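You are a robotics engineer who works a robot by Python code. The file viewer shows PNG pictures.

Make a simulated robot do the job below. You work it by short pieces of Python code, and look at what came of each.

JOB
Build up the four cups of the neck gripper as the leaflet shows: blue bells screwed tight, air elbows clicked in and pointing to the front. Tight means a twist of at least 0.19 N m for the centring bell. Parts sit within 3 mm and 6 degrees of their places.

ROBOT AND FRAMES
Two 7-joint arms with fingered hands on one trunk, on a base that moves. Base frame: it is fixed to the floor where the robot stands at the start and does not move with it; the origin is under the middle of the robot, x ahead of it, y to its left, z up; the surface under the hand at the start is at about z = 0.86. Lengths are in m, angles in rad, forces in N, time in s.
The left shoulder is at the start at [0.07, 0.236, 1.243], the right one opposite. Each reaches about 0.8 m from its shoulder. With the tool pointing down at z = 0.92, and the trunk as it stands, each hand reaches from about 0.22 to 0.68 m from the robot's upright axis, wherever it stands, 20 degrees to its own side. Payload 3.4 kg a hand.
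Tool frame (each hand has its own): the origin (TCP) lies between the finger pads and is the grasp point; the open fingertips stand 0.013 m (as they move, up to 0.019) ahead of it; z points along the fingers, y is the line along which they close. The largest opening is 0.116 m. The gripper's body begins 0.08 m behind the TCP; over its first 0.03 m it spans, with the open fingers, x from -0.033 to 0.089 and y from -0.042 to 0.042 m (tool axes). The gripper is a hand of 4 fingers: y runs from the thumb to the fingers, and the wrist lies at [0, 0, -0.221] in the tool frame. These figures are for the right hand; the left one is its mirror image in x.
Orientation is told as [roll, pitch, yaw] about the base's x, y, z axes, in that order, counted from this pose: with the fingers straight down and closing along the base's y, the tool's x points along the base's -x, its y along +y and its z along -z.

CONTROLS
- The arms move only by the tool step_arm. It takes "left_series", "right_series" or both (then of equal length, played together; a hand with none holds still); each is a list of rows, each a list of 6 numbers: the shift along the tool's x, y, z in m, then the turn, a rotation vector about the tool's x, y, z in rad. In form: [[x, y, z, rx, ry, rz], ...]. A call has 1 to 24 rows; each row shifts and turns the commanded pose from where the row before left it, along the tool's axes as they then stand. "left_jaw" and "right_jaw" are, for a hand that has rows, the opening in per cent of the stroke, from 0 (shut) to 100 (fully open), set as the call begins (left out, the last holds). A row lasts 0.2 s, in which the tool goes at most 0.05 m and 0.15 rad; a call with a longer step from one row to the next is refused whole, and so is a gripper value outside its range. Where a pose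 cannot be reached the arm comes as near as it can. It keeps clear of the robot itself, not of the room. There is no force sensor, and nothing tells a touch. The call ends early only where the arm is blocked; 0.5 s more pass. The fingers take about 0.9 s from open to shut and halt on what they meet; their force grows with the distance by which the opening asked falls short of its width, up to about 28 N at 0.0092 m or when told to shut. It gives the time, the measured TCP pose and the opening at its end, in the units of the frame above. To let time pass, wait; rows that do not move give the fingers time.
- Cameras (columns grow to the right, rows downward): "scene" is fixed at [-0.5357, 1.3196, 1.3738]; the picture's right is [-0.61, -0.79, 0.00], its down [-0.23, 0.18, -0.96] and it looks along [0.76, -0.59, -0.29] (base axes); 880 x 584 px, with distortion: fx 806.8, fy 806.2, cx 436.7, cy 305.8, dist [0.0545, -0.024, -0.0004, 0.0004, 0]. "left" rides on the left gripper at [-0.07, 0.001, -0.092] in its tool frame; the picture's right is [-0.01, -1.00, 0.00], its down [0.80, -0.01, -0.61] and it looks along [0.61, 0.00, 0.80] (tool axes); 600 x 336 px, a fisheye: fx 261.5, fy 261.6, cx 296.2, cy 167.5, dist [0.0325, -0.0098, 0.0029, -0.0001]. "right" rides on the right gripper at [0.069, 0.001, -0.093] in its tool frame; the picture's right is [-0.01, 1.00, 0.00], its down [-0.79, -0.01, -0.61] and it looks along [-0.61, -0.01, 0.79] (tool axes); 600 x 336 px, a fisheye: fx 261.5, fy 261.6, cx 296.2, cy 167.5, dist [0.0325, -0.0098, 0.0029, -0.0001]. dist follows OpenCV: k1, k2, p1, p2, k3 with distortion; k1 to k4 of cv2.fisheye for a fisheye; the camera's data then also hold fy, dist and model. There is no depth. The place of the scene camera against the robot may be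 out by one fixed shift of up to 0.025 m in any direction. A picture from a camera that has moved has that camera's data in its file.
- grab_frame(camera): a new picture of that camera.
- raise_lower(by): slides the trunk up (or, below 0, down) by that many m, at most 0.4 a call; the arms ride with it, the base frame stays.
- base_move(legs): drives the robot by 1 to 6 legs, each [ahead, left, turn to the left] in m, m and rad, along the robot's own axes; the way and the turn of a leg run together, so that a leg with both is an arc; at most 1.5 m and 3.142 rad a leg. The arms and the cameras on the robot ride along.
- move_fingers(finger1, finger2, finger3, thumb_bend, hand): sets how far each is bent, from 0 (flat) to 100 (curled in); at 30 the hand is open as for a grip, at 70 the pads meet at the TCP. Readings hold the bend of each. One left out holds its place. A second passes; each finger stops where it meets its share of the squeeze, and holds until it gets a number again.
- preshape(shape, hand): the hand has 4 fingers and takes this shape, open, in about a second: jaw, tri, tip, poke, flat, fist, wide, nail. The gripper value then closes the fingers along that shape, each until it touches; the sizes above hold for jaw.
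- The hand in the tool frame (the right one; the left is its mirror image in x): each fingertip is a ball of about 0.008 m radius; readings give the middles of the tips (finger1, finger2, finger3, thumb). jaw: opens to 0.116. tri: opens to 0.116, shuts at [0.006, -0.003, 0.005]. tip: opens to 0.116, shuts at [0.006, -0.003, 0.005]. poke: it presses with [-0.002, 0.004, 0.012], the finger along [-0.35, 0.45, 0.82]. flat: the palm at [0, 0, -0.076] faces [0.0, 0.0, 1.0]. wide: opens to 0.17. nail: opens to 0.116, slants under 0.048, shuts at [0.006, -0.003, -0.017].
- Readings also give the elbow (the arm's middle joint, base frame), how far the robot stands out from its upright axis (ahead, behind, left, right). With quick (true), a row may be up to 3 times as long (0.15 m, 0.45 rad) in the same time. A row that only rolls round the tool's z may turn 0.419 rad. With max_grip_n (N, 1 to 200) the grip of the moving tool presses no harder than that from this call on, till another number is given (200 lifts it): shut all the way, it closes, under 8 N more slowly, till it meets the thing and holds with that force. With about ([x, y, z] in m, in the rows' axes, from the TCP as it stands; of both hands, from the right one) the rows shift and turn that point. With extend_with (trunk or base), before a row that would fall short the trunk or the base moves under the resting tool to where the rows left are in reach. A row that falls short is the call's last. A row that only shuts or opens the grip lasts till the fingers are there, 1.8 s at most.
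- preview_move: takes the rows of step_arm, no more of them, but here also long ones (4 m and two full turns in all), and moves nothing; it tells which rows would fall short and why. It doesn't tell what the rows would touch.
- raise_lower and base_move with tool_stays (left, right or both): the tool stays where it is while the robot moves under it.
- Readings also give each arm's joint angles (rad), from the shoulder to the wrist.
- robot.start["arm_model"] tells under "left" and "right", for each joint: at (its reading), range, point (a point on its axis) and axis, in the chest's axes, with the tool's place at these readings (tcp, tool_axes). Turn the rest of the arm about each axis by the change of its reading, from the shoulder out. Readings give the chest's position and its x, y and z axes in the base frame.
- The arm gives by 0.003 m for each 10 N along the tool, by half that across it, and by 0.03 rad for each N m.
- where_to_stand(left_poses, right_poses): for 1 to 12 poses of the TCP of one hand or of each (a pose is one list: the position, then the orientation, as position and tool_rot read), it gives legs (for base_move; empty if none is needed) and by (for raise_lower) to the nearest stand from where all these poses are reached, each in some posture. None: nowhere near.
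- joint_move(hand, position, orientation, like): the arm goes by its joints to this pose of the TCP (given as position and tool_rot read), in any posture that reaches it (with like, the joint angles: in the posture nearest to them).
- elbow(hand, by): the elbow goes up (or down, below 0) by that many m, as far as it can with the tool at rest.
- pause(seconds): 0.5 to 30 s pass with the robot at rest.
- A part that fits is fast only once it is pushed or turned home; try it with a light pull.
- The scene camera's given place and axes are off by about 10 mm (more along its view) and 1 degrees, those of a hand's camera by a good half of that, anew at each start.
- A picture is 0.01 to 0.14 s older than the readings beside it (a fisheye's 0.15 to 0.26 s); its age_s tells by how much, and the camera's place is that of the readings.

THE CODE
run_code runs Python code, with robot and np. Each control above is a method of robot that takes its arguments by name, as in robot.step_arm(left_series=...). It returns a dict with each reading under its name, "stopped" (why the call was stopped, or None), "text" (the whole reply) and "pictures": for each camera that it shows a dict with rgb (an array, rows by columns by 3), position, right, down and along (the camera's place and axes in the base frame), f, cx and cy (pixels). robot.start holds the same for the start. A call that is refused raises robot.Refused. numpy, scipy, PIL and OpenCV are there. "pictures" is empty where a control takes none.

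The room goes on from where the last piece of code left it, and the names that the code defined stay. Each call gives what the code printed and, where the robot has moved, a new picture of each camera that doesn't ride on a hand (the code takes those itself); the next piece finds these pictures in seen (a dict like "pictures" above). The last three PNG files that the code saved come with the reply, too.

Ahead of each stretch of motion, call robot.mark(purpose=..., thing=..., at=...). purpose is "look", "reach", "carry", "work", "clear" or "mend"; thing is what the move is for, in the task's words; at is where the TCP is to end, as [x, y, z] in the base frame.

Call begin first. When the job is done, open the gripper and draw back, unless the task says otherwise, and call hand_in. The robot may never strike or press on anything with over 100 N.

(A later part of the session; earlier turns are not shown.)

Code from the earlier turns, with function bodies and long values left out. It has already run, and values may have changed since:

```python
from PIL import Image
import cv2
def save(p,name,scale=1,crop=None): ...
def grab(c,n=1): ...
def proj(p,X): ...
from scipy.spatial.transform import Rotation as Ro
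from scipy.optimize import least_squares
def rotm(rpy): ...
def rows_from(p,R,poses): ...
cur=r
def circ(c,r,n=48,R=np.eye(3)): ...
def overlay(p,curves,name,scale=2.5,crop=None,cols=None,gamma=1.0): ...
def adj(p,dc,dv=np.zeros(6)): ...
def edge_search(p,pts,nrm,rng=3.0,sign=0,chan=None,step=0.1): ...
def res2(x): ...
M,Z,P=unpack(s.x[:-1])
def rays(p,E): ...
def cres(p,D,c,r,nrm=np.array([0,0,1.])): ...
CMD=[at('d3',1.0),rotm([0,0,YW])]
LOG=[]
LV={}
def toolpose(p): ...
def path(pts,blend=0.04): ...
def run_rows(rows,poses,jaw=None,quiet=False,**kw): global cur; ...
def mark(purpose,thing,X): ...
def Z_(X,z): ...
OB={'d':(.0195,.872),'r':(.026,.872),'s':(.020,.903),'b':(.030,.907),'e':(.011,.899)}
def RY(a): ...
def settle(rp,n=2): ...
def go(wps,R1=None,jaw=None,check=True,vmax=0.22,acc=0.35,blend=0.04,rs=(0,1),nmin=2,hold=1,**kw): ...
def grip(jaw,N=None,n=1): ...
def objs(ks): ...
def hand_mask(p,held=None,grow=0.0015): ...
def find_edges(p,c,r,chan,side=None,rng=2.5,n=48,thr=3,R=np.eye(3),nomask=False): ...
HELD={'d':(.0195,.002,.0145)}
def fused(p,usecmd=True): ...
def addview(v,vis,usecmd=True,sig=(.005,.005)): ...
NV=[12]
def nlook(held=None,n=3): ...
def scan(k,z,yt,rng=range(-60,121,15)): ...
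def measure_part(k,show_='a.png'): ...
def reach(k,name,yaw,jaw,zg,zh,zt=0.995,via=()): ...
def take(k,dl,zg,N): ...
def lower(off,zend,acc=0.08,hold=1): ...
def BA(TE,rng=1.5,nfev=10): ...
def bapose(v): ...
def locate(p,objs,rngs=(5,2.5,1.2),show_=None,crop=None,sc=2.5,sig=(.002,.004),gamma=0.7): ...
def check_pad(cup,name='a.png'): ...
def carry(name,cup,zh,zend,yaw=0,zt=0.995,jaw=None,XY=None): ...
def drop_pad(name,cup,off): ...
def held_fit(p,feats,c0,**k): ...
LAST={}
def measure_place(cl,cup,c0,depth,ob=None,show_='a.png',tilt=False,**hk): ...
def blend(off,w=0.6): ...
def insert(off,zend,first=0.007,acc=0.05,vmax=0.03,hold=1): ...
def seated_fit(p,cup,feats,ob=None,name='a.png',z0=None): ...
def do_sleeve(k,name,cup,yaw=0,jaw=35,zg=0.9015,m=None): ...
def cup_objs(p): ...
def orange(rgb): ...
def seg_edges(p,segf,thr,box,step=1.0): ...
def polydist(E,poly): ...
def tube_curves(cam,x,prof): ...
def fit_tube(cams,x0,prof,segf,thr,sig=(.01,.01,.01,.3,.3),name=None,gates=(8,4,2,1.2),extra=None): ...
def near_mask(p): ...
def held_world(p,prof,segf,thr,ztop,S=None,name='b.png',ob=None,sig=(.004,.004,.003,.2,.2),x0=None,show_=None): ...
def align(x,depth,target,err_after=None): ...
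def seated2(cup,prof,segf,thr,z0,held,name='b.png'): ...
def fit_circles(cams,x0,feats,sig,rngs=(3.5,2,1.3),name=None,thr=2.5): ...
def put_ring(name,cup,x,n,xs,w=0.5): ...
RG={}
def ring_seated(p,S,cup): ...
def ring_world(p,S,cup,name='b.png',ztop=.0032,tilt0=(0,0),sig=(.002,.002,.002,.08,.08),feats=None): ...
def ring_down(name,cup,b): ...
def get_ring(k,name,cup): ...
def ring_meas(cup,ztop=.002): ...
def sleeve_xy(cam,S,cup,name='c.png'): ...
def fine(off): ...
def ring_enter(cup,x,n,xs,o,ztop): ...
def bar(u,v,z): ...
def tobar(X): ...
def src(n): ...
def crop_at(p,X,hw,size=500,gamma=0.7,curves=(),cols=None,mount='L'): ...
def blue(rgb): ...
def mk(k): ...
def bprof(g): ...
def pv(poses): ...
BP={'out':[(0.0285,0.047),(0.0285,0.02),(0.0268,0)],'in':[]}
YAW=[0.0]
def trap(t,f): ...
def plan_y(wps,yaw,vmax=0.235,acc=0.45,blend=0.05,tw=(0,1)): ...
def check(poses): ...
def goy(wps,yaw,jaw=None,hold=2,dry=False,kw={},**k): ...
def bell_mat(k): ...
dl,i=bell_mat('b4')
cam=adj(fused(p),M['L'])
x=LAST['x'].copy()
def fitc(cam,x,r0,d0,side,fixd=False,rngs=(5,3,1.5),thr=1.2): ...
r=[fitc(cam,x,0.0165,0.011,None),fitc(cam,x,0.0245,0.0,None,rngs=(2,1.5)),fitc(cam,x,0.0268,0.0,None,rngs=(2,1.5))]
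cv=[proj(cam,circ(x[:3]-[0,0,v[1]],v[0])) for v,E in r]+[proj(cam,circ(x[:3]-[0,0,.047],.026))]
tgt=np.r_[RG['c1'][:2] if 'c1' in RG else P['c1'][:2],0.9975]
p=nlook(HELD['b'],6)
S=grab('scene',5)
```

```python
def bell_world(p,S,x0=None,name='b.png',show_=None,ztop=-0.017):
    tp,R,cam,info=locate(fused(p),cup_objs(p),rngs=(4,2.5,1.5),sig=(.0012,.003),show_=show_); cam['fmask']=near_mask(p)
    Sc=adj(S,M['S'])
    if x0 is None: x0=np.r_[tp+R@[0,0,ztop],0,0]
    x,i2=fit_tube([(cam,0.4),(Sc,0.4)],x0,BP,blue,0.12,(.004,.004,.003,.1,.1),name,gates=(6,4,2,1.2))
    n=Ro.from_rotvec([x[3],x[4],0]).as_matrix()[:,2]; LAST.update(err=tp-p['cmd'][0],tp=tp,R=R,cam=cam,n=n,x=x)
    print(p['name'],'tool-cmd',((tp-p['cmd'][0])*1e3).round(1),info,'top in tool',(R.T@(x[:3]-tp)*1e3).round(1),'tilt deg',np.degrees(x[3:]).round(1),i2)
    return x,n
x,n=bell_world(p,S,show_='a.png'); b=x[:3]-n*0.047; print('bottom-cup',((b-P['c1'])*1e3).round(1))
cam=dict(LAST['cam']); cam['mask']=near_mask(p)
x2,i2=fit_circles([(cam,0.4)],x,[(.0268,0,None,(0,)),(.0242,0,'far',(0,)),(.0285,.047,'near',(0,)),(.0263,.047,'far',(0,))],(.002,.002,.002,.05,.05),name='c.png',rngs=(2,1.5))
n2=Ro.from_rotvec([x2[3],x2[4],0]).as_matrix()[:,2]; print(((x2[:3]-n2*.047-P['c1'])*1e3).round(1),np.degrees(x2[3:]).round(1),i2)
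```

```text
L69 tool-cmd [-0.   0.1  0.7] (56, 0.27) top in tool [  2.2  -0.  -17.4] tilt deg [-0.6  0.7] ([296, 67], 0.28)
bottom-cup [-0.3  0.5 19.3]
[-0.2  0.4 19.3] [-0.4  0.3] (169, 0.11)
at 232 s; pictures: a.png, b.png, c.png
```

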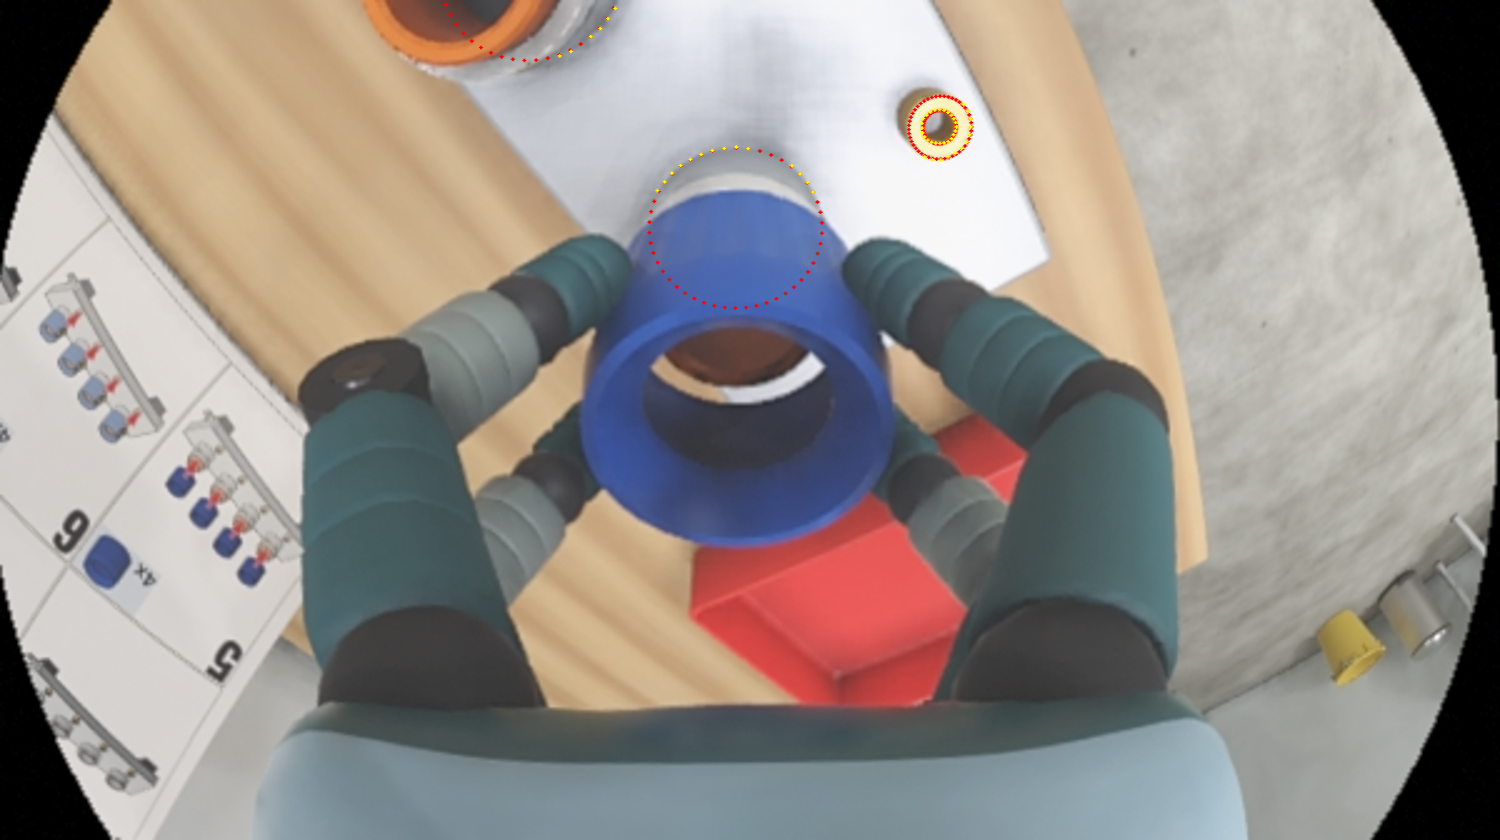

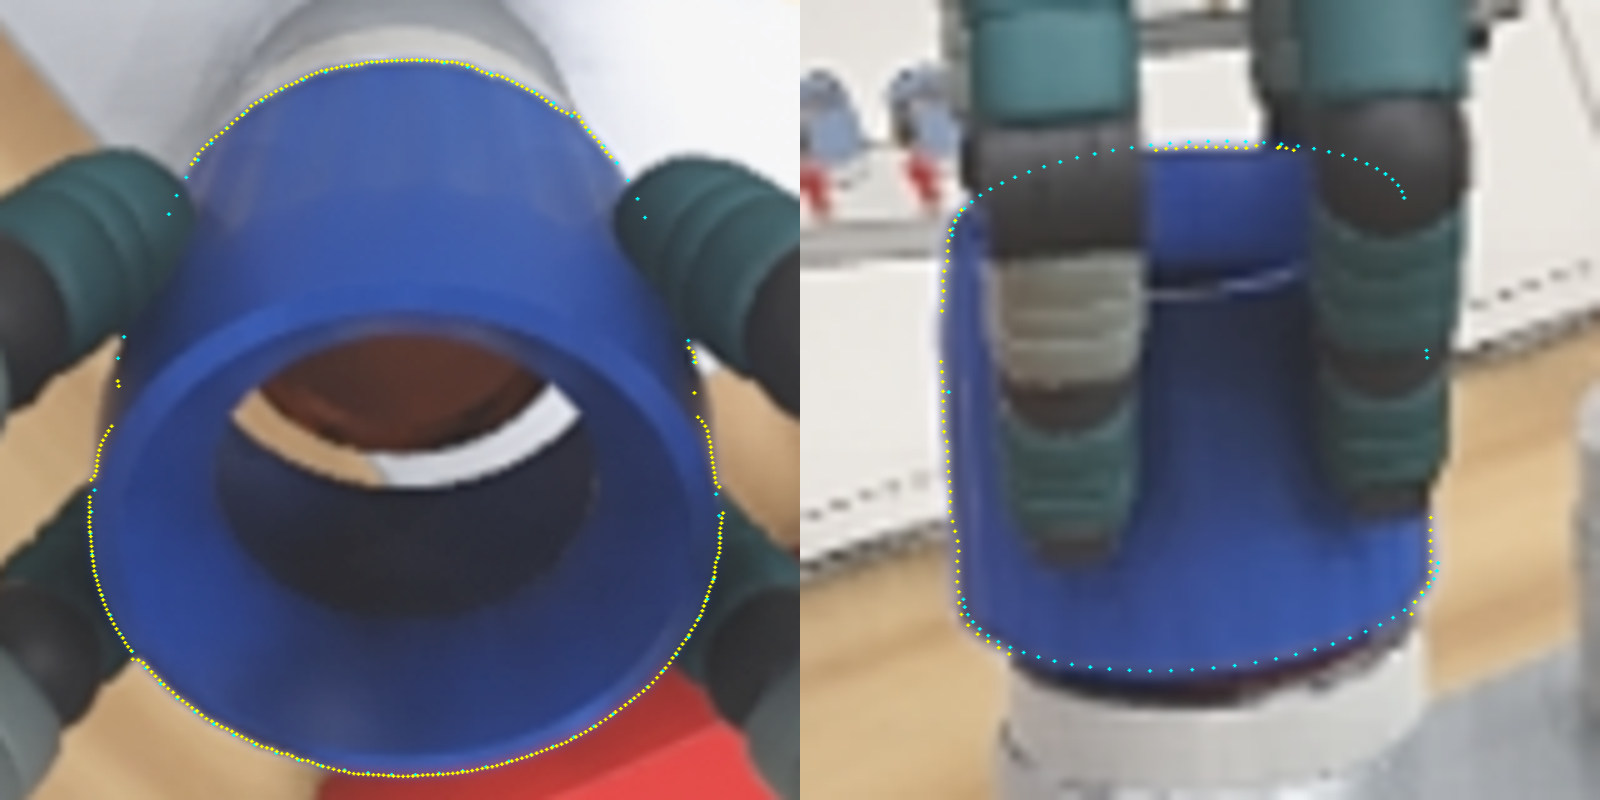

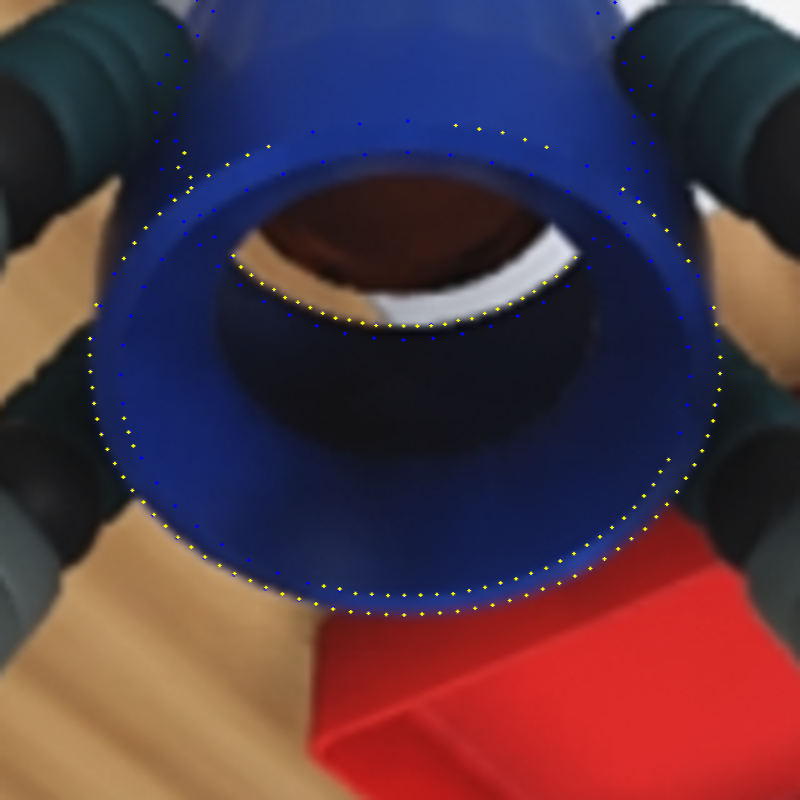

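```python
def side_off(Sc,X,r,zs,rng=1.8):
    """lateral offset (m, along the scene camera's horizontal right) and radius of an upright cylinder"""
    d=X[:2]-Sc['position'][:2]; d/=np.linalg.norm(d); e=np.array([d[1],-d[0],0]); out=[]
    for s in (-1,1):
        pts=np.array([Z_(X,z)+s*r*e for z in zs]); a=proj(Sc,pts); b_=proj(Sc,pts+s*0.001*e); sc=np.linalg.norm(b_-a,axis=1); nr=(b_-a)/sc[:,None]
        q,st=edge_search(Sc,a,nr,rng); o=((q-a)*nr).sum(1)/sc; ok=st>1.5; out.append((np.median(o[ok]) if ok.any() else np.nan,np.median(st)))
    return (out[1][0]-out[0][0])/2,(out[1][0]+out[0][0])/2,np.round([out[0][1],out[1][1]]),e
S=grab('scene',12); Sc=adj(S,M['S'])
for c in ['c1','c2','c3','c4']:
    for nm,r,zs in [('cup',0.025,np.linspace(.924,.936,7)),('ring',0.0253,np.linspace(.952,.958,5)),('sleeve',0.0196,np.linspace(.965,.970,5))]:
        o=side_off(Sc,P[c],r,zs); print(c,nm,np.round(o[:2],2),o[2])
    print('   e',o[3].round(2),'RG',((RG[c][:2]-P[c][:2])@o[3][:2]*1e3).round(2))
print('bell',side_off(Sc,P['c1'],0.0285,np.linspace(.971,.977,5),3))
def ring_in_hand(cam,cup,xb,name=None):
    cam=dict(cam); m=np.zeros(cam['rgb'].shape[:2],np.uint8); cv2.fillConvexPoly(m,np.round(tube_curves(cam,xb,BP)[0]).astype(np.int32),1); cam['mask']=cv2.dilate(m,np.ones((5,5),np.uint8))
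    X=np.r_[RG[cup][:2] if cup!='c3' else P[cup][:2]]
    for rng in (2.5,1.5):
        E=find_edges(cam,np.r_[X,.9493],.0253,np.array([-1/3.]*3),'near',rng,n=144,thr=1.5); D=rays(cam,E)
        ss=least_squares(lambda X:cres(cam,D,np.r_[X,.9493],.0253),X,loss='cauchy',f_scale=0.4,x_scale=1e-3); X=ss.x
    c=proj(cam,np.r_[X,.9493])[0]
    if name: overlay(cam,[proj(cam,circ(np.r_[X,.9493],.0253)),E],name,10,(c[0]-55,c[1]-60,c[0]+55,c[1]+10),cols=[(255,0,0),(255,255,0)],gamma=1.3)
    return X,len(E),np.median(np.abs(ss.fun)).round(2)
X,a1,a2=ring_in_hand(LAST['cam'],'c1',x2,'a.png'); print('ring-cup',((X-P['c1'][:2])*1e3).round(1),a1,a2)
```

```text
c1 cup [-0.24  0.12] [18.  5.]
c1 ring [ 1.23 -0.26] [13. 25.]
c1 sleeve [ 1.31 -0.47] [3. 5.]
   e [-0.45 -0.89  0.  ] RG 1.23
c2 cup [-0.26  0.13] [19.  7.]
c2 ring [ 0.32 -0.32] [23. 25.]
c2 sleeve [-0.33 -0.46] [42. 58.]
   e [-0.51 -0.86  0.  ] RG 0.49
c3 cup [-0.21 -0.07] [19.  8.]
c3 ring [-0.07 -0.63] [16. 19.]
c3 sleeve [-0.8  -0.18] [22. 44.]
   e [-0.57 -0.82  0.  ] RG -1.32
c4 cup [ 0.53 -0.08] [14. 17.]
c4 ring [-0.15  0.15] [19. 42.]
c4 sleeve [ 0.97 -0.37] [43. 33.]
   e [-0.61 -0.79  0.  ] RG 0.43
bell (np.float64(-0.8394709248191621), np.float64(-0.1304119252886829), array([25., 60.]), array([-0.4502, -0.8929,  0.    ]))
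ring-cup [-0.2 -0.8] 36 0.13
at 232 s; pictures: a.png
```

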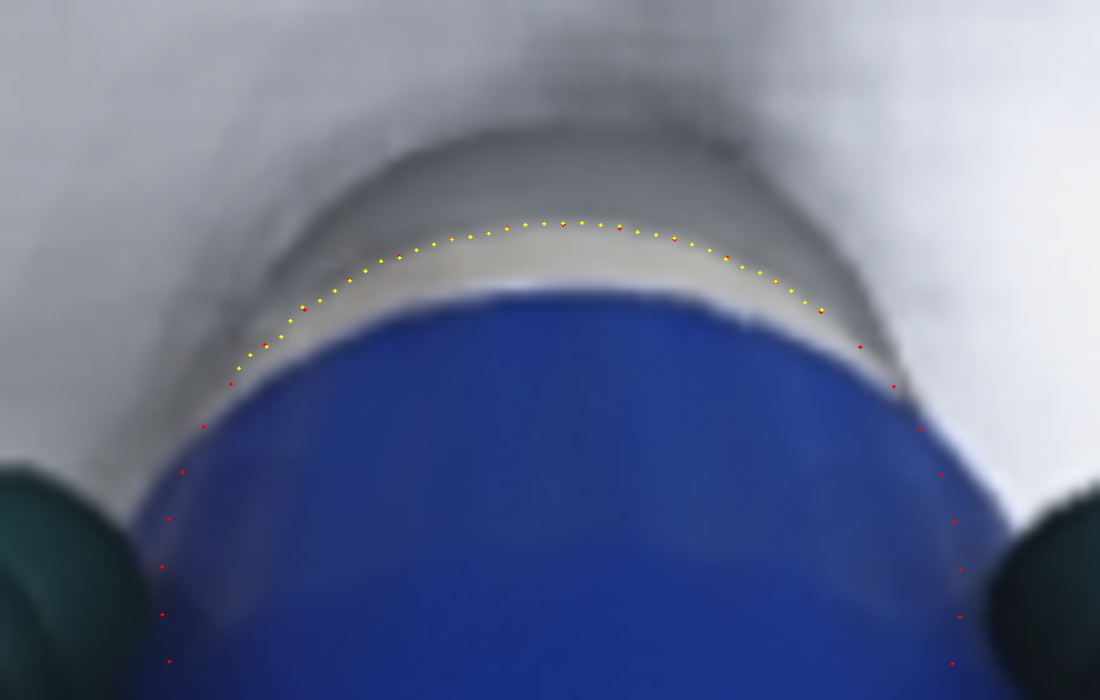

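```python
mark('carry','blue bell 1',Z_(P['c1'],0.977))
insert(np.array([0.0002,0.0016]),CMD[0][2]-0.0115,first=0.004,vmax=0.02,hold=1)
def bell_meas(cup,name='b.png'):
    p=nlook(HELD['b'],4); S=grab('scene',4); x,n=bell_world(p,S,name=name); b=x[:3]-n*0.047
    Sc=adj(S,M['S']); so=side_off(Sc,P[cup],0.0285,b[2]+np.linspace(.003,.008,5),3)
    print('   bottom-cup',((b-P[cup])*1e3).round(1),'top z %.4f'%x[2],'along e: fit %.1f scene %.1f'%((b-P[cup])@so[3]*1e3,so[0])); return x,n,b
x,n,b=bell_meas('c1'); print(cur['left_fingertips'])
```

```text
cmd [0.2886 0.8672 0.986 ] read-cmd mm [-2.3  1.4  0.9] w 0.0408 q [1.044, 1.911, -1.414, 1.246, -1.292, 1.306, 2.056] chz 1.2444 t 233.1
L70 tool-cmd [-1.   0.1  1.6] (47, 0.31) top in tool [  1.8  -0.1 -17.5] tilt deg [-0.4  0.4] ([294, 36], 0.21)
   bottom-cup [-1.5 -1.3  8.9] top z 1.0051 along e: fit 1.8 scene 0.7
[[-0.0188, 0.0268, 0.0046], [0.0191, 0.0275, 0.0046], [0.018, -0.0292, 0.0039], [-0.0189, -0.0259, 0.0035]]
at 233 s; pictures: scene, b.png
```

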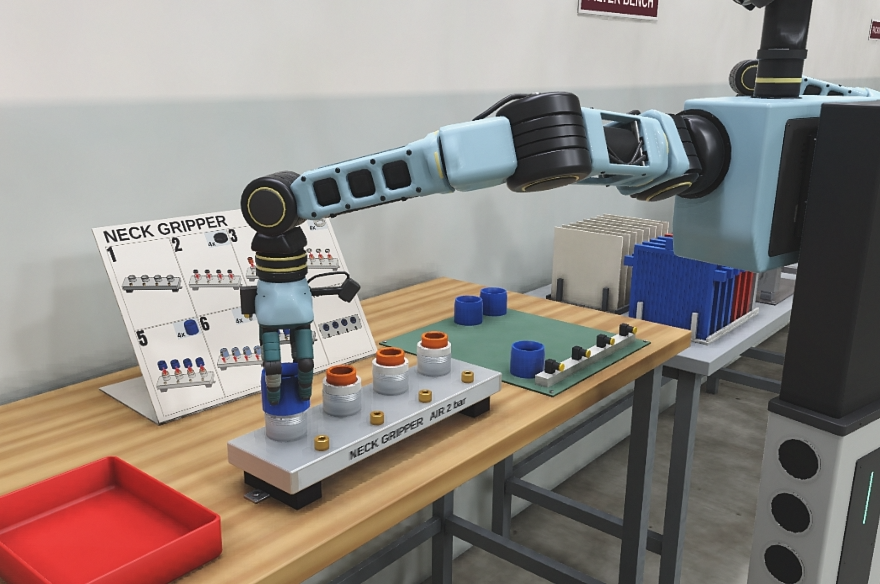

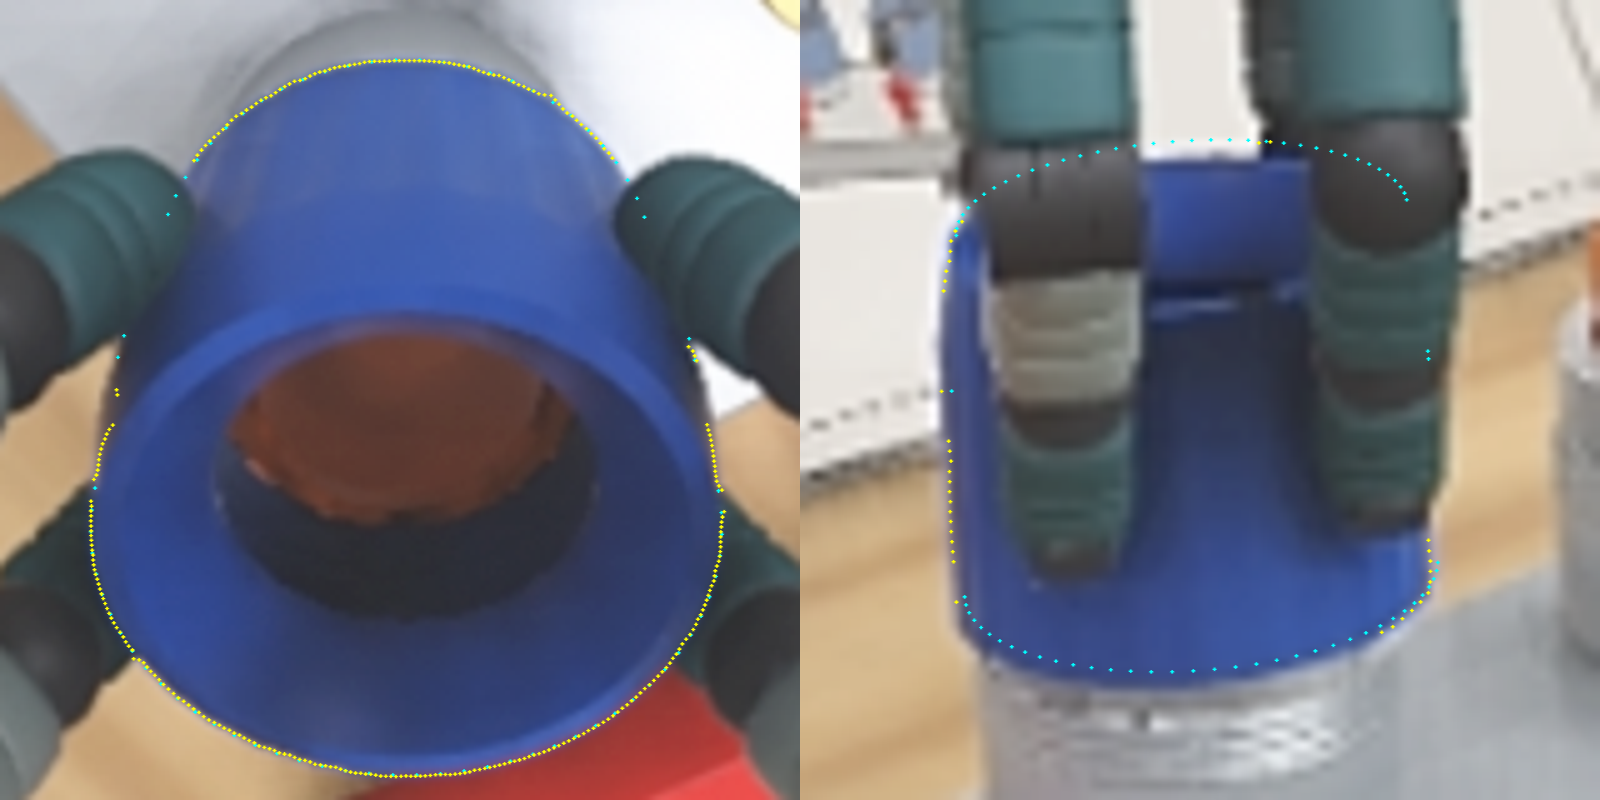

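```python
def scene_shift(x,S,name=None,prof=None,segf=None,thr=0.12):
    prof=prof or BP; segf=segf or blue
    Sc=adj(S,M['S']); d=x[:2]-Sc['position'][:2]; d/=np.linalg.norm(d); e=np.array([d[1],-d[0],0])
    hl=tube_curves(Sc,x,prof)[0]; E=seg_edges(Sc,segf,thr,np.r_[hl.min(0)-10,hl.max(0)+10]); v=np.zeros(2)
    X=lambda v:np.r_[x[:3]+e*v[0]+[0,0,v[1]],x[3:]]
    for gate in (5,3,1.5,1.0):
        dd,nn=polydist(E[:,:2],tube_curves(Sc,X(v),prof)[0]); s=(np.abs(dd)<gate)&((nn*E[:,2:]).sum(1)>0.92)
        ss=least_squares(lambda v:np.r_[polydist(E[s,:2],tube_curves(Sc,X(v),prof)[0])[0]/0.3,v/0.004],v,loss='soft_l1',x_scale=1e-3); v=ss.x
    hl=tube_curves(Sc,X(v),prof)[0]; c=(hl.min(0)+hl.max(0))/2
    im=overlay(Sc,[hl,E[s,:2]],name,10,(int(c[0])-40,int(c[1])-35,int(c[0])+40,int(c[1])+45),cols=[(0,255,255),(255,255,0)],gamma=0.8)
    return X(v),v,int(s.sum()),im
def bell_meas(cup,name='b.png',held=True):
    p=nlook(HELD['b'],4); S=grab('scene',4)
    tp,R,cam,info=locate(fused(p),cup_objs(p),rngs=(4,2.5,1.5),sig=(.0008,.003)); cam['fmask']=near_mask(p)
    x,i2=fit_tube([(cam,0.4)],np.r_[tp+R@[0,0,-0.017],0,0],BP,blue,0.12,(.004,.004,.003,.1,.1),'t.png',gates=(6,4,2,1.2))
    x2,v,ns,im=scene_shift(x,S); Image.fromarray(np.hstack([np.array(Image.open('t.png')),im])).save(name); os.remove('t.png')
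    n=Ro.from_rotvec([x[3],x[4],0]).as_matrix()[:,2]; b=x2[:3]-n*0.047; LAST.update(err=tp-p['cmd'][0],tp=tp,R=R,cam=cam,n=n,x=x2,xh=x,tin=R.T@(x[:3]-tp),p=p,S=S)
    print(p['name'],'tool-cmd',(LAST['err']*1e3).round(1),info,'top in tool',(LAST['tin']*1e3).round(1),'tilt',np.degrees(x[3:]).round(1),i2,'scene shift',(v*1e3).round(1),ns)
    print('   bottom-cup',((b-P[cup])*1e3).round(1),'top z %.4f'%x2[2]); return x2,n,b
import os
x,n,b=bell_meas('c1')
insert((b-P['c1'])*0.85,CMD[0][2]-(b[2]-P['c1'][2])-0.002,first=0.003,vmax=0.02,hold=1)
x,n,b=bell_meas('c1','c.png'); print(cur['left_fingertips'])
```

```text
L71 tool-cmd [-1.1  0.1  1.5] (47, 0.24) top in tool [  1.5  -0.1 -17.6] tilt [-0.2  0.2] ([297], 0.19) scene shift [-1.3 -2.2] 109
   bottom-cup [-0.9 -0.1  6.7] top z 1.0030
cmd [0.2894 0.8673 0.9773] read-cmd mm [-0.6  1.   2. ] w 0.0401 q [1.038, 1.899, -1.433, 1.241, -1.285, 1.281, 2.058] chz 1.2444 t 234.8
L72 tool-cmd [-0.7 -0.1  0.5] (44, 0.31) top in tool [  1.3  -0.3 -17.7] tilt [ 0.3 -0.1] ([294], 0.16) scene shift [-1.4 -1. ] 106
   bottom-cup [ 0.3  0.1 -1.8] top z 0.9945
[[-0.0188, 0.0268, 0.0046], [0.0191, 0.0275, 0.0046], [0.018, -0.0292, 0.0039], [-0.0179, -0.0261, 0.0041]]
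at 235 s; pictures: scene, b.png, c.png
```

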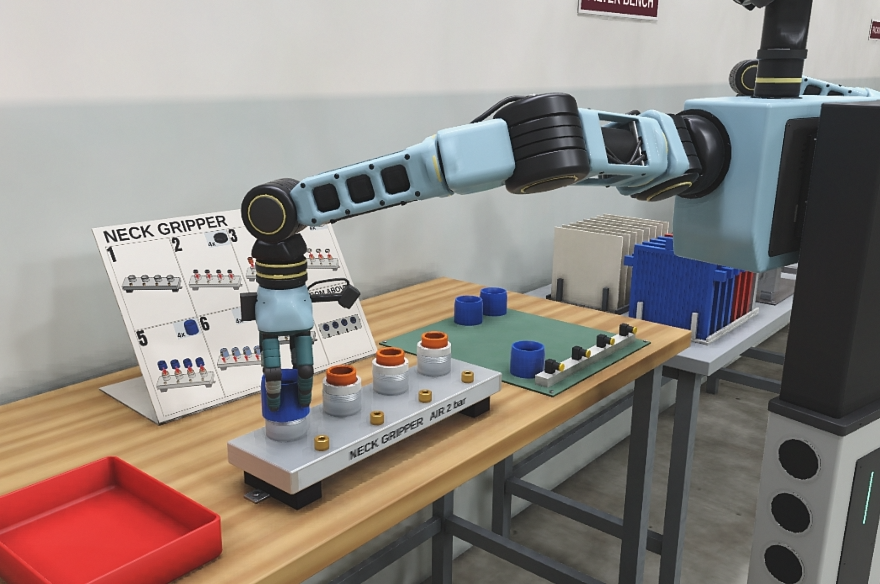

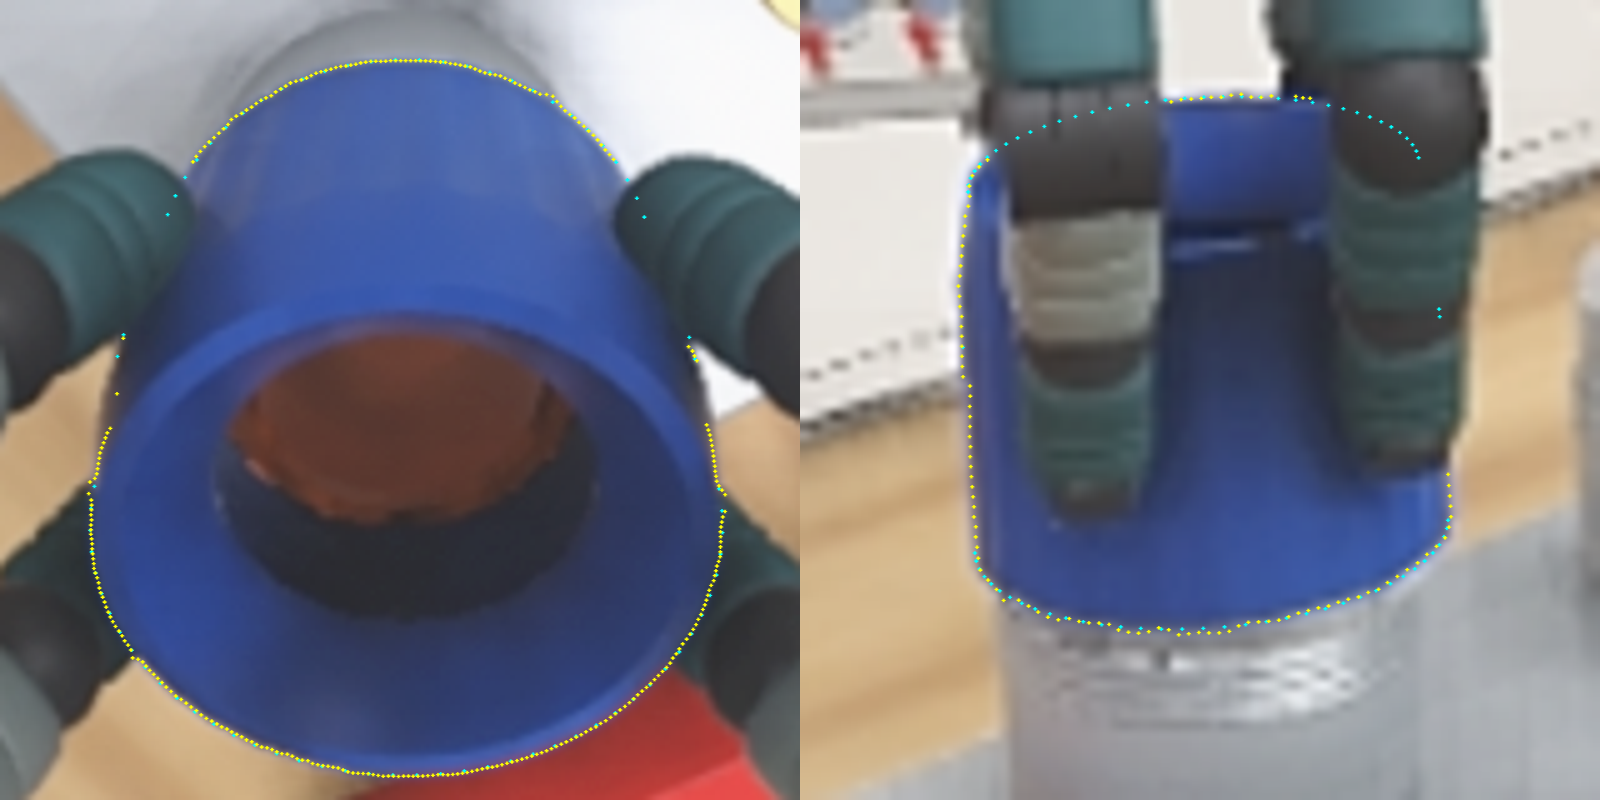

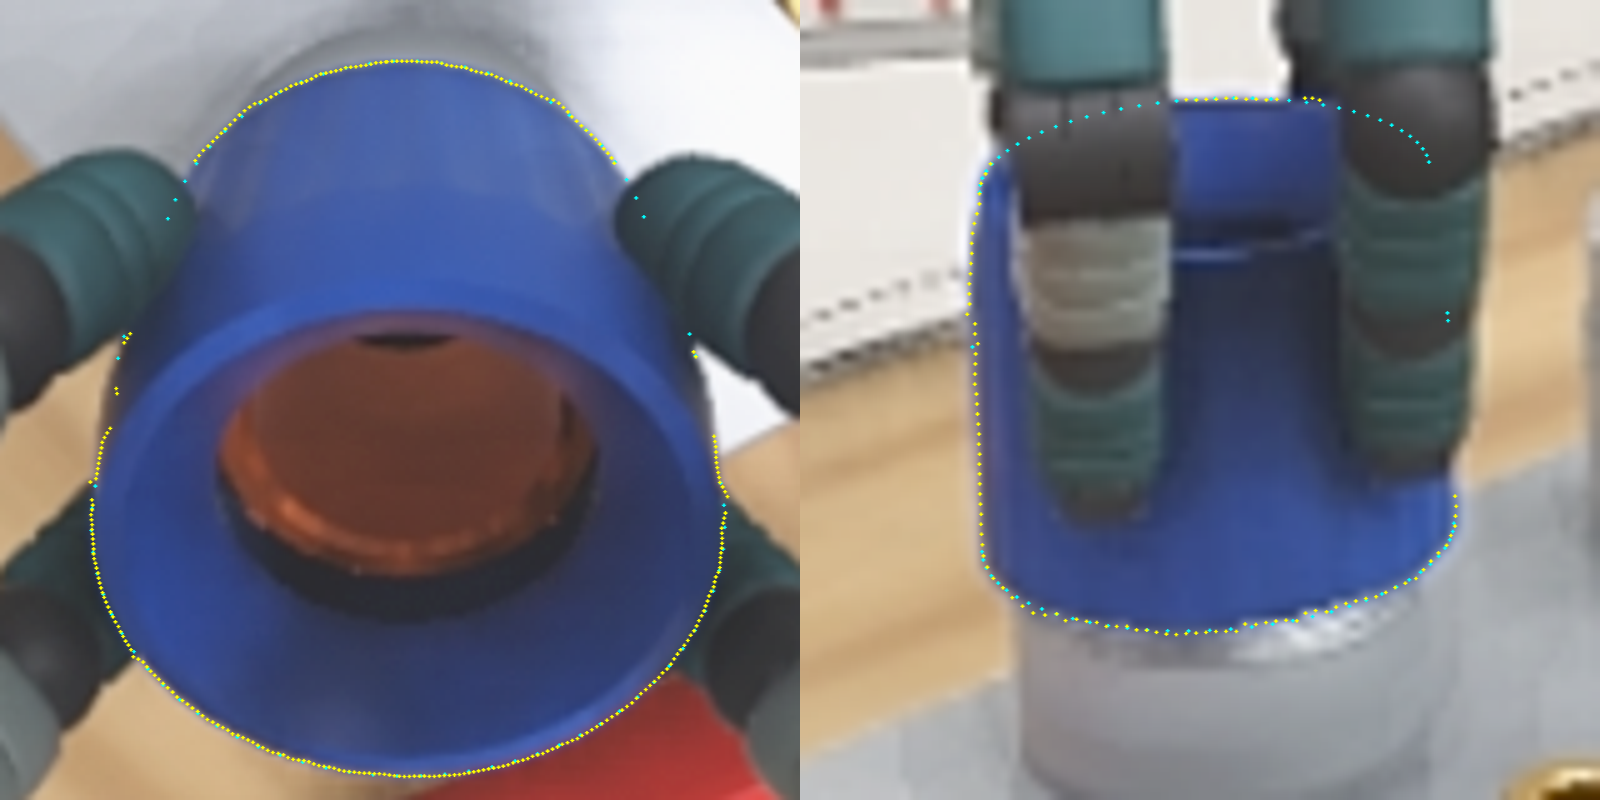

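```python
go([CMD[0]+[-0.0001,0,-0.0035]],acc=0.05,vmax=0.02,hold=1)
x,n,b=bell_meas('c1'); print(cur['left_fingertips'],cur['left_tool_rot'])
```

```text
cmd [0.2893 0.8673 0.9738] read-cmd mm [-1.5  1.9  2.7] w 0.0401 q [1.037, 1.895, -1.435, 1.236, -1.283, 1.276, 2.054] chz 1.2449 t 236.3
L73 tool-cmd [-0.9 -0.2  2.7] (43, 0.37) top in tool [  1.3  -0.3 -18.2] tilt [ 0.4 -0.1] ([296], 0.17) scene shift [-1.5 -0.2] 107
   bottom-cup [ 0.2  0.2 -1.7] top z 0.9946
[[-0.0188, 0.0268, 0.0046], [0.0191, 0.0275, 0.0046], [0.018, -0.0292, 0.0039], [-0.0189, -0.0267, 0.0042]] [0.001, 0.003, -1.966]
at 236 s; pictures: scene, b.png
```

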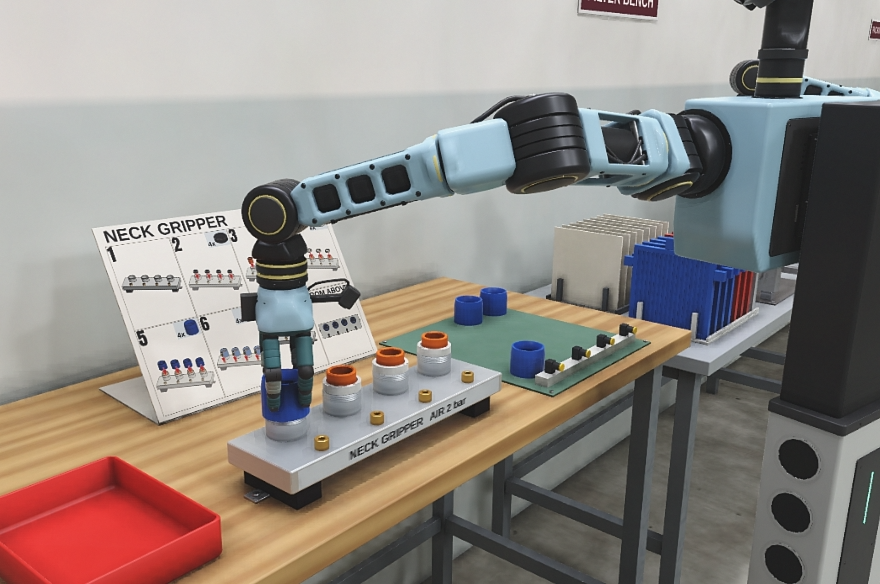

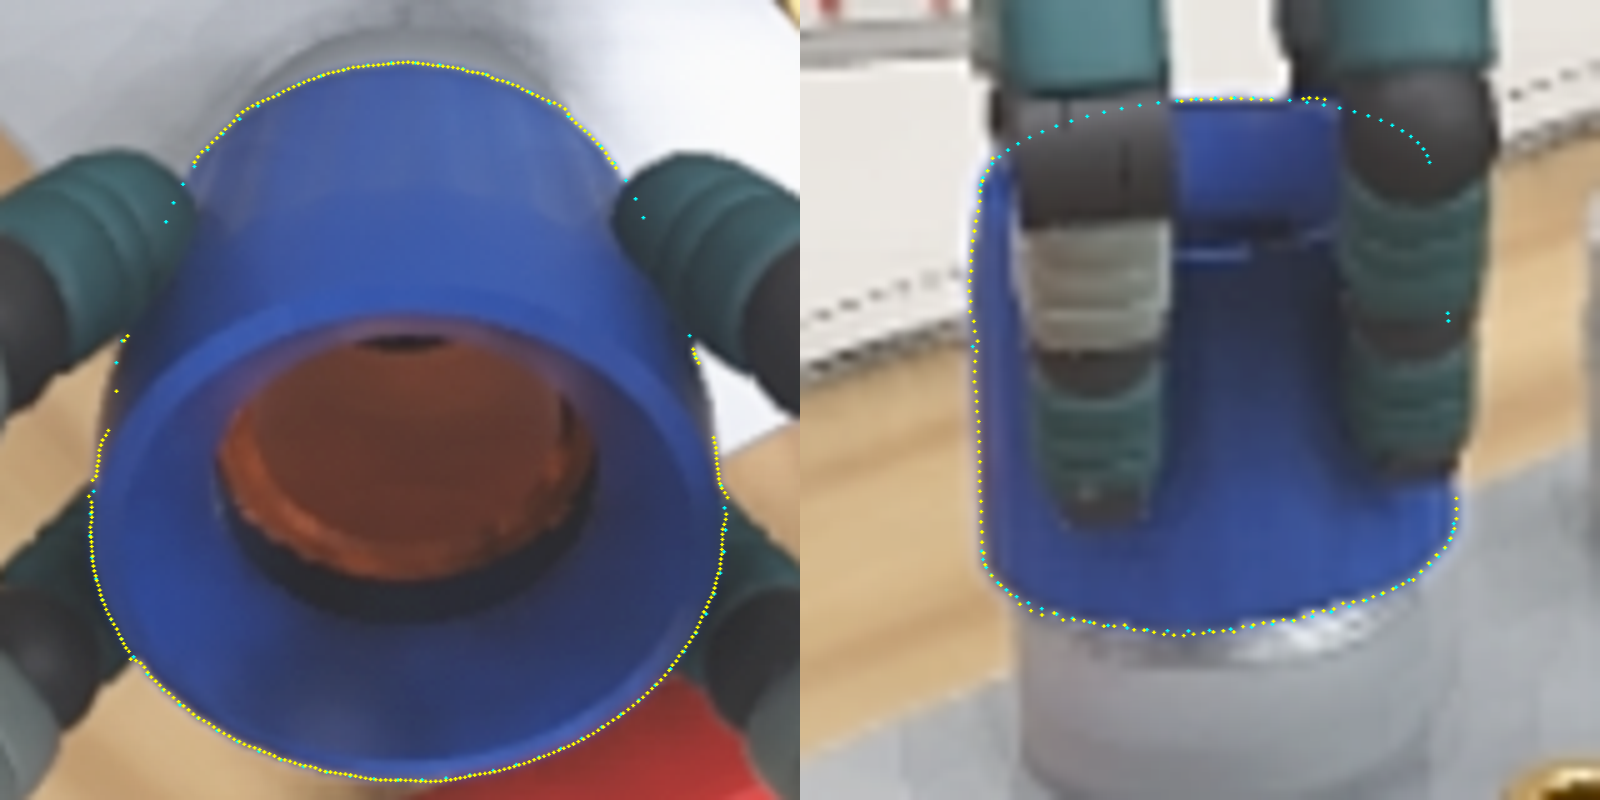

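```python
def turn_steps(a,mx=0.40):
    s=np.sign(a); a=abs(a); n=int(np.ceil(a/mx+0.7)); w=np.ones(n)
    if n>=3: w[0]=w[-1]=0.6
    w=w/w.sum()*a
    while w.max()>0.415:
        n+=1; w=np.ones(n); w[0]=w[-1]=0.6; w=w/w.sum()*a
    return s*w
def roll(a,about=None,dz=0,jaw=None,hold=0,pre=0,**kw):
    """a>0: clockwise seen from above"""
    global cur
    st=turn_steps(a); ab=np.zeros(3) if about is None else np.r_[about[:2],0]
    rows=[[0.]*6]*pre+[[0,0,float(dz*s/a),0,0,float(s)] for s in st]+[[0.]*6]*hold
    if about is not None: kw['about']=[float(v) for v in ab]
    if jaw is not None: kw['left_jaw']=jaw
    cur=robot.step_arm(left_series=rows,**kw)
    p,R=CMD; R1=R@Ro.from_rotvec([0,0,a]).as_matrix(); CMD[0]=p+R@ab+R[:,2]*dz-R1@ab; CMD[1]=R1; YAW[0]-=np.degrees(a)
    LOG.append((CMD[0].copy(),CMD[1].copy(),cur))
    lag=Ro.from_matrix(rotm(cur['left_tool_rot'])@CMD[1].T).as_rotvec()
    print('cmd',CMD[0],'yaw %.0f'%YAW[0],'read-cmd mm',((np.array(cur['left_position'])-CMD[0])*1e3).round(1),'rot lag mrad',(lag*1e3).round(1),'w',cur['left_grip_width'],'q',cur['left_joint angles'],'t',cur['clock'],'rows',len(rows))
    if cur['stopped']: print('STOPPED',cur['stopped']); print(cur['text']); raise RuntimeError('stopped')
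mark('work','blue bell 1',Z_(P['c1'],0.974))
try:
    roll(4.85,about=np.array([0.0019,0,0]),dz=0.001,hold=1)
except robot.Refused as e:
    print('refused',e); roll(4.85,about=np.array([0.0019,0,0]),hold=1)
x,n,b=bell_meas('c1'); print(cur['left_fingertips'])
```

```text
cmd [0.2916 0.8681 0.9728] yaw -43 read-cmd mm [-0.7  1.2  2.6] rot lag mrad [ 0.9 -0.5  3.5] w 0.0399 q [1.234, 1.883, -1.532, 1.227, -1.377, 1.339, -2.78] t 239.7 rows 14
L74 tool-cmd [-0.4  0.2  2.8] (38, 0.23) top in tool [  0.7   0.5 -18.3] tilt [0.5 1. ] ([306], 0.13) scene shift [-0.2 -1.3] 124
   bottom-cup [ 0.9 -0.2 -3.7] top z 0.9926
[[-0.0188, 0.0268, 0.0046], [0.0189, 0.0296, 0.0036], [0.018, -0.0292, 0.0039], [-0.0189, -0.026, 0.0044]]
at 240 s; pictures: scene, b.png
```

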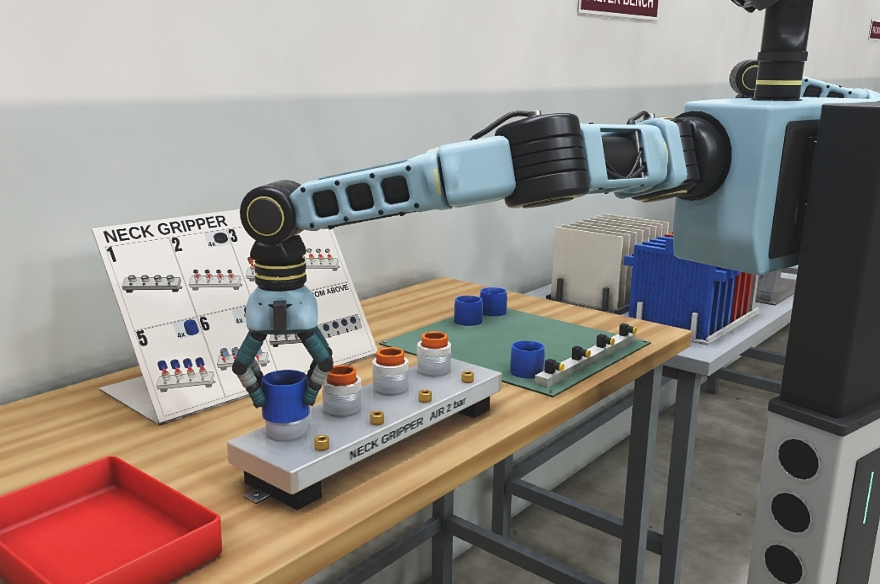

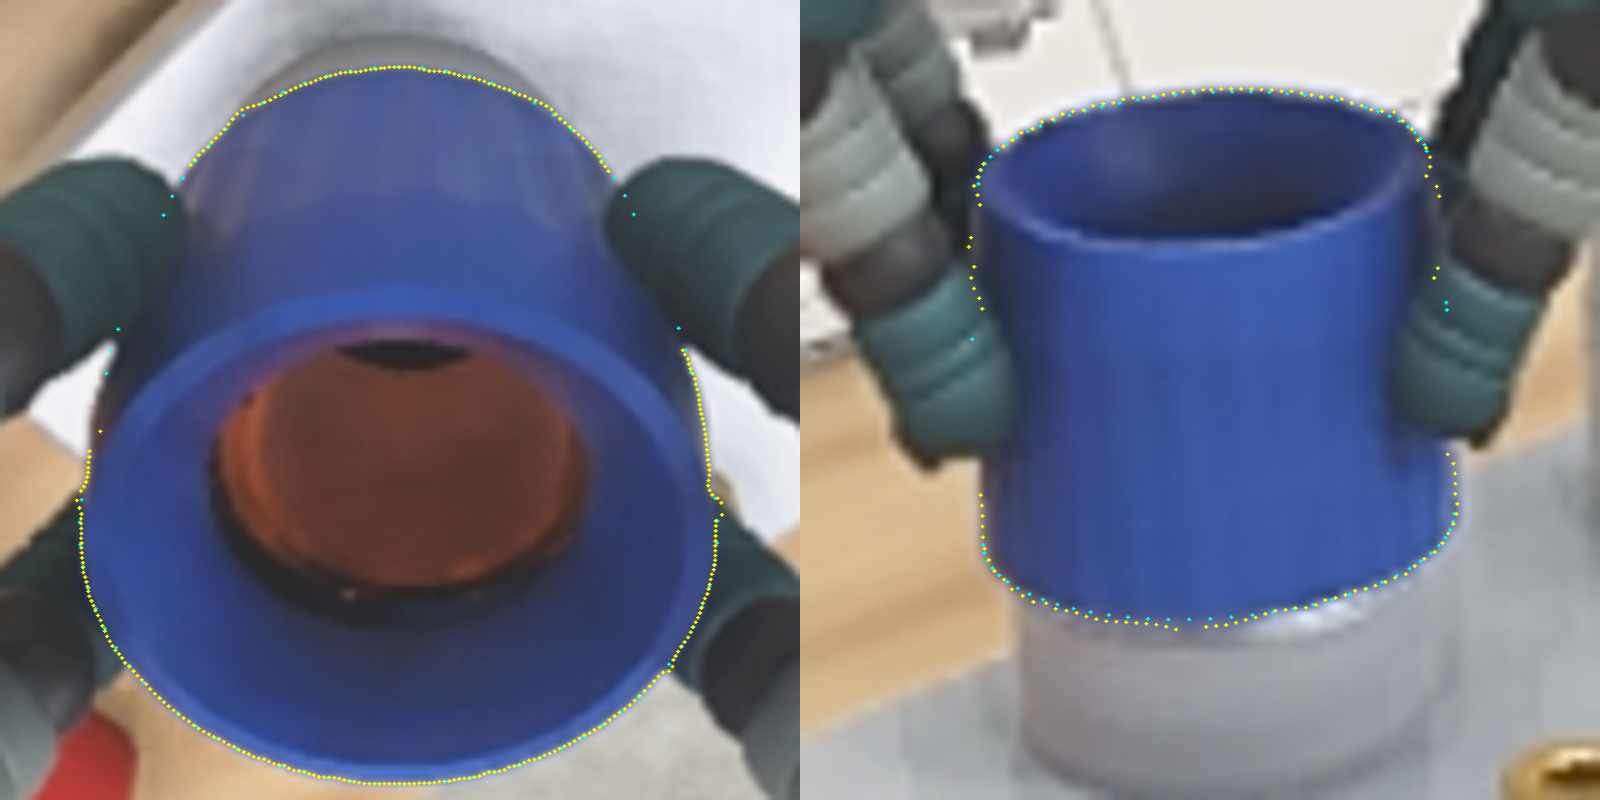

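```python
def spin(a,p1=None,about=None,jaw=None,hold=0,pre=0,mx=0.40,**kw):
    """turn by a (a>0 clockwise from above) while the point 'about' of the tool goes straight to p1"""
    st=turn_steps(a,mx); w=np.cumsum(st)/a; ab=np.zeros(3) if about is None else np.r_[about[:2],0]
    p,R=CMD; c0=p+R@ab; c1=c0 if p1 is None else np.array(p1); poses=[(p,R)]*pre
    for b in w:
        R1=R@Ro.from_rotvec([0,0,a*b]).as_matrix(); poses.append((c0+(c1-c0)*b-R1@ab,R1))
    poses+=[poses[-1]]*hold; rows=rows_from(p,R,poses)
    for r in rows:
        r[3]=r[4]=0.
        for i in range(6):
            if abs(r[i])<1e-9: r[i]=0.
    run_rows(rows,poses,jaw,quiet=True,**kw); YAW[0]-=np.degrees(a)
    lag=Ro.from_matrix(rotm(cur['left_tool_rot'])@CMD[1].T).as_rotvec()
    print('cmd',CMD[0],'yaw %.0f'%YAW[0],'read-cmd',((np.array(cur['left_position'])-CMD[0])*1e3).round(1),'lag mrad',(lag*1e3).round(1),'w',cur['left_grip_width'],'q',cur['left_joint angles'],'t',cur['clock'],'rows',len(rows))
def bell_z(cup,z0,name='c.png',S=None):
    S=S or grab('scene',6); x,v,ns,im=scene_shift(np.r_[P[cup][:2],z0,0,0],S,name); print('   scene: top z %.4f'%x[2],'side %.1f'%(v[0]*1e3),ns); return x[2]
q7=lambda:cur['left_joint angles'][6]
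z1=bell_z('c1',0.9926)
AX=np.r_[P['c1'][:2]+[0.0003,-0.0005],0]
spin(-(2.85-q7()),Z_(AX,0.9745),jaw=52,pre=1)
z1=bell_z('c1',0.9926,'a.png')
grip(0,9)
x,n,b=bell_meas('c1')
```

```text
scene: top z 0.9931 side -0.2 125
cmd [0.2896 0.8695 0.9745] yaw 280 read-cmd [-1.6  1.9  1.7] lag mrad [5.4 0.  1.7] w 0.0598 q [0.986, 1.89, -1.414, 1.222, -1.258, 1.258, 2.82] t 244.2 rows 16
   scene: top z 0.9931 side -0.3 127
cmd [0.2896 0.8695 0.9745] read-cmd mm [-1.6  1.9  1.4] w 0.0424 q [0.986, 1.892, -1.415, 1.222, -1.257, 1.258, 2.82] chz 1.2444 t 245.5
  tips [[-0.0191, 0.0302, 0.005], [0.0195, 0.0277, 0.0047], [0.0192, -0.0281, 0.0045], [-0.0193, -0.028, 0.0039]] [55.0, 56.0, 56.0, 55.0]
L75 tool-cmd [-1.3  1.2  0.7] (11, 0.21) top in tool [ -2.2   0.6 -19.5] tilt [0.5 0.1] ([313], 0.12) scene shift [-0.9 -1.9] 131
   bottom-cup [ 0.7  0.1 -3.5] top z 0.9927
at 246 s; pictures: scene, c.png, a.png, b.png
```

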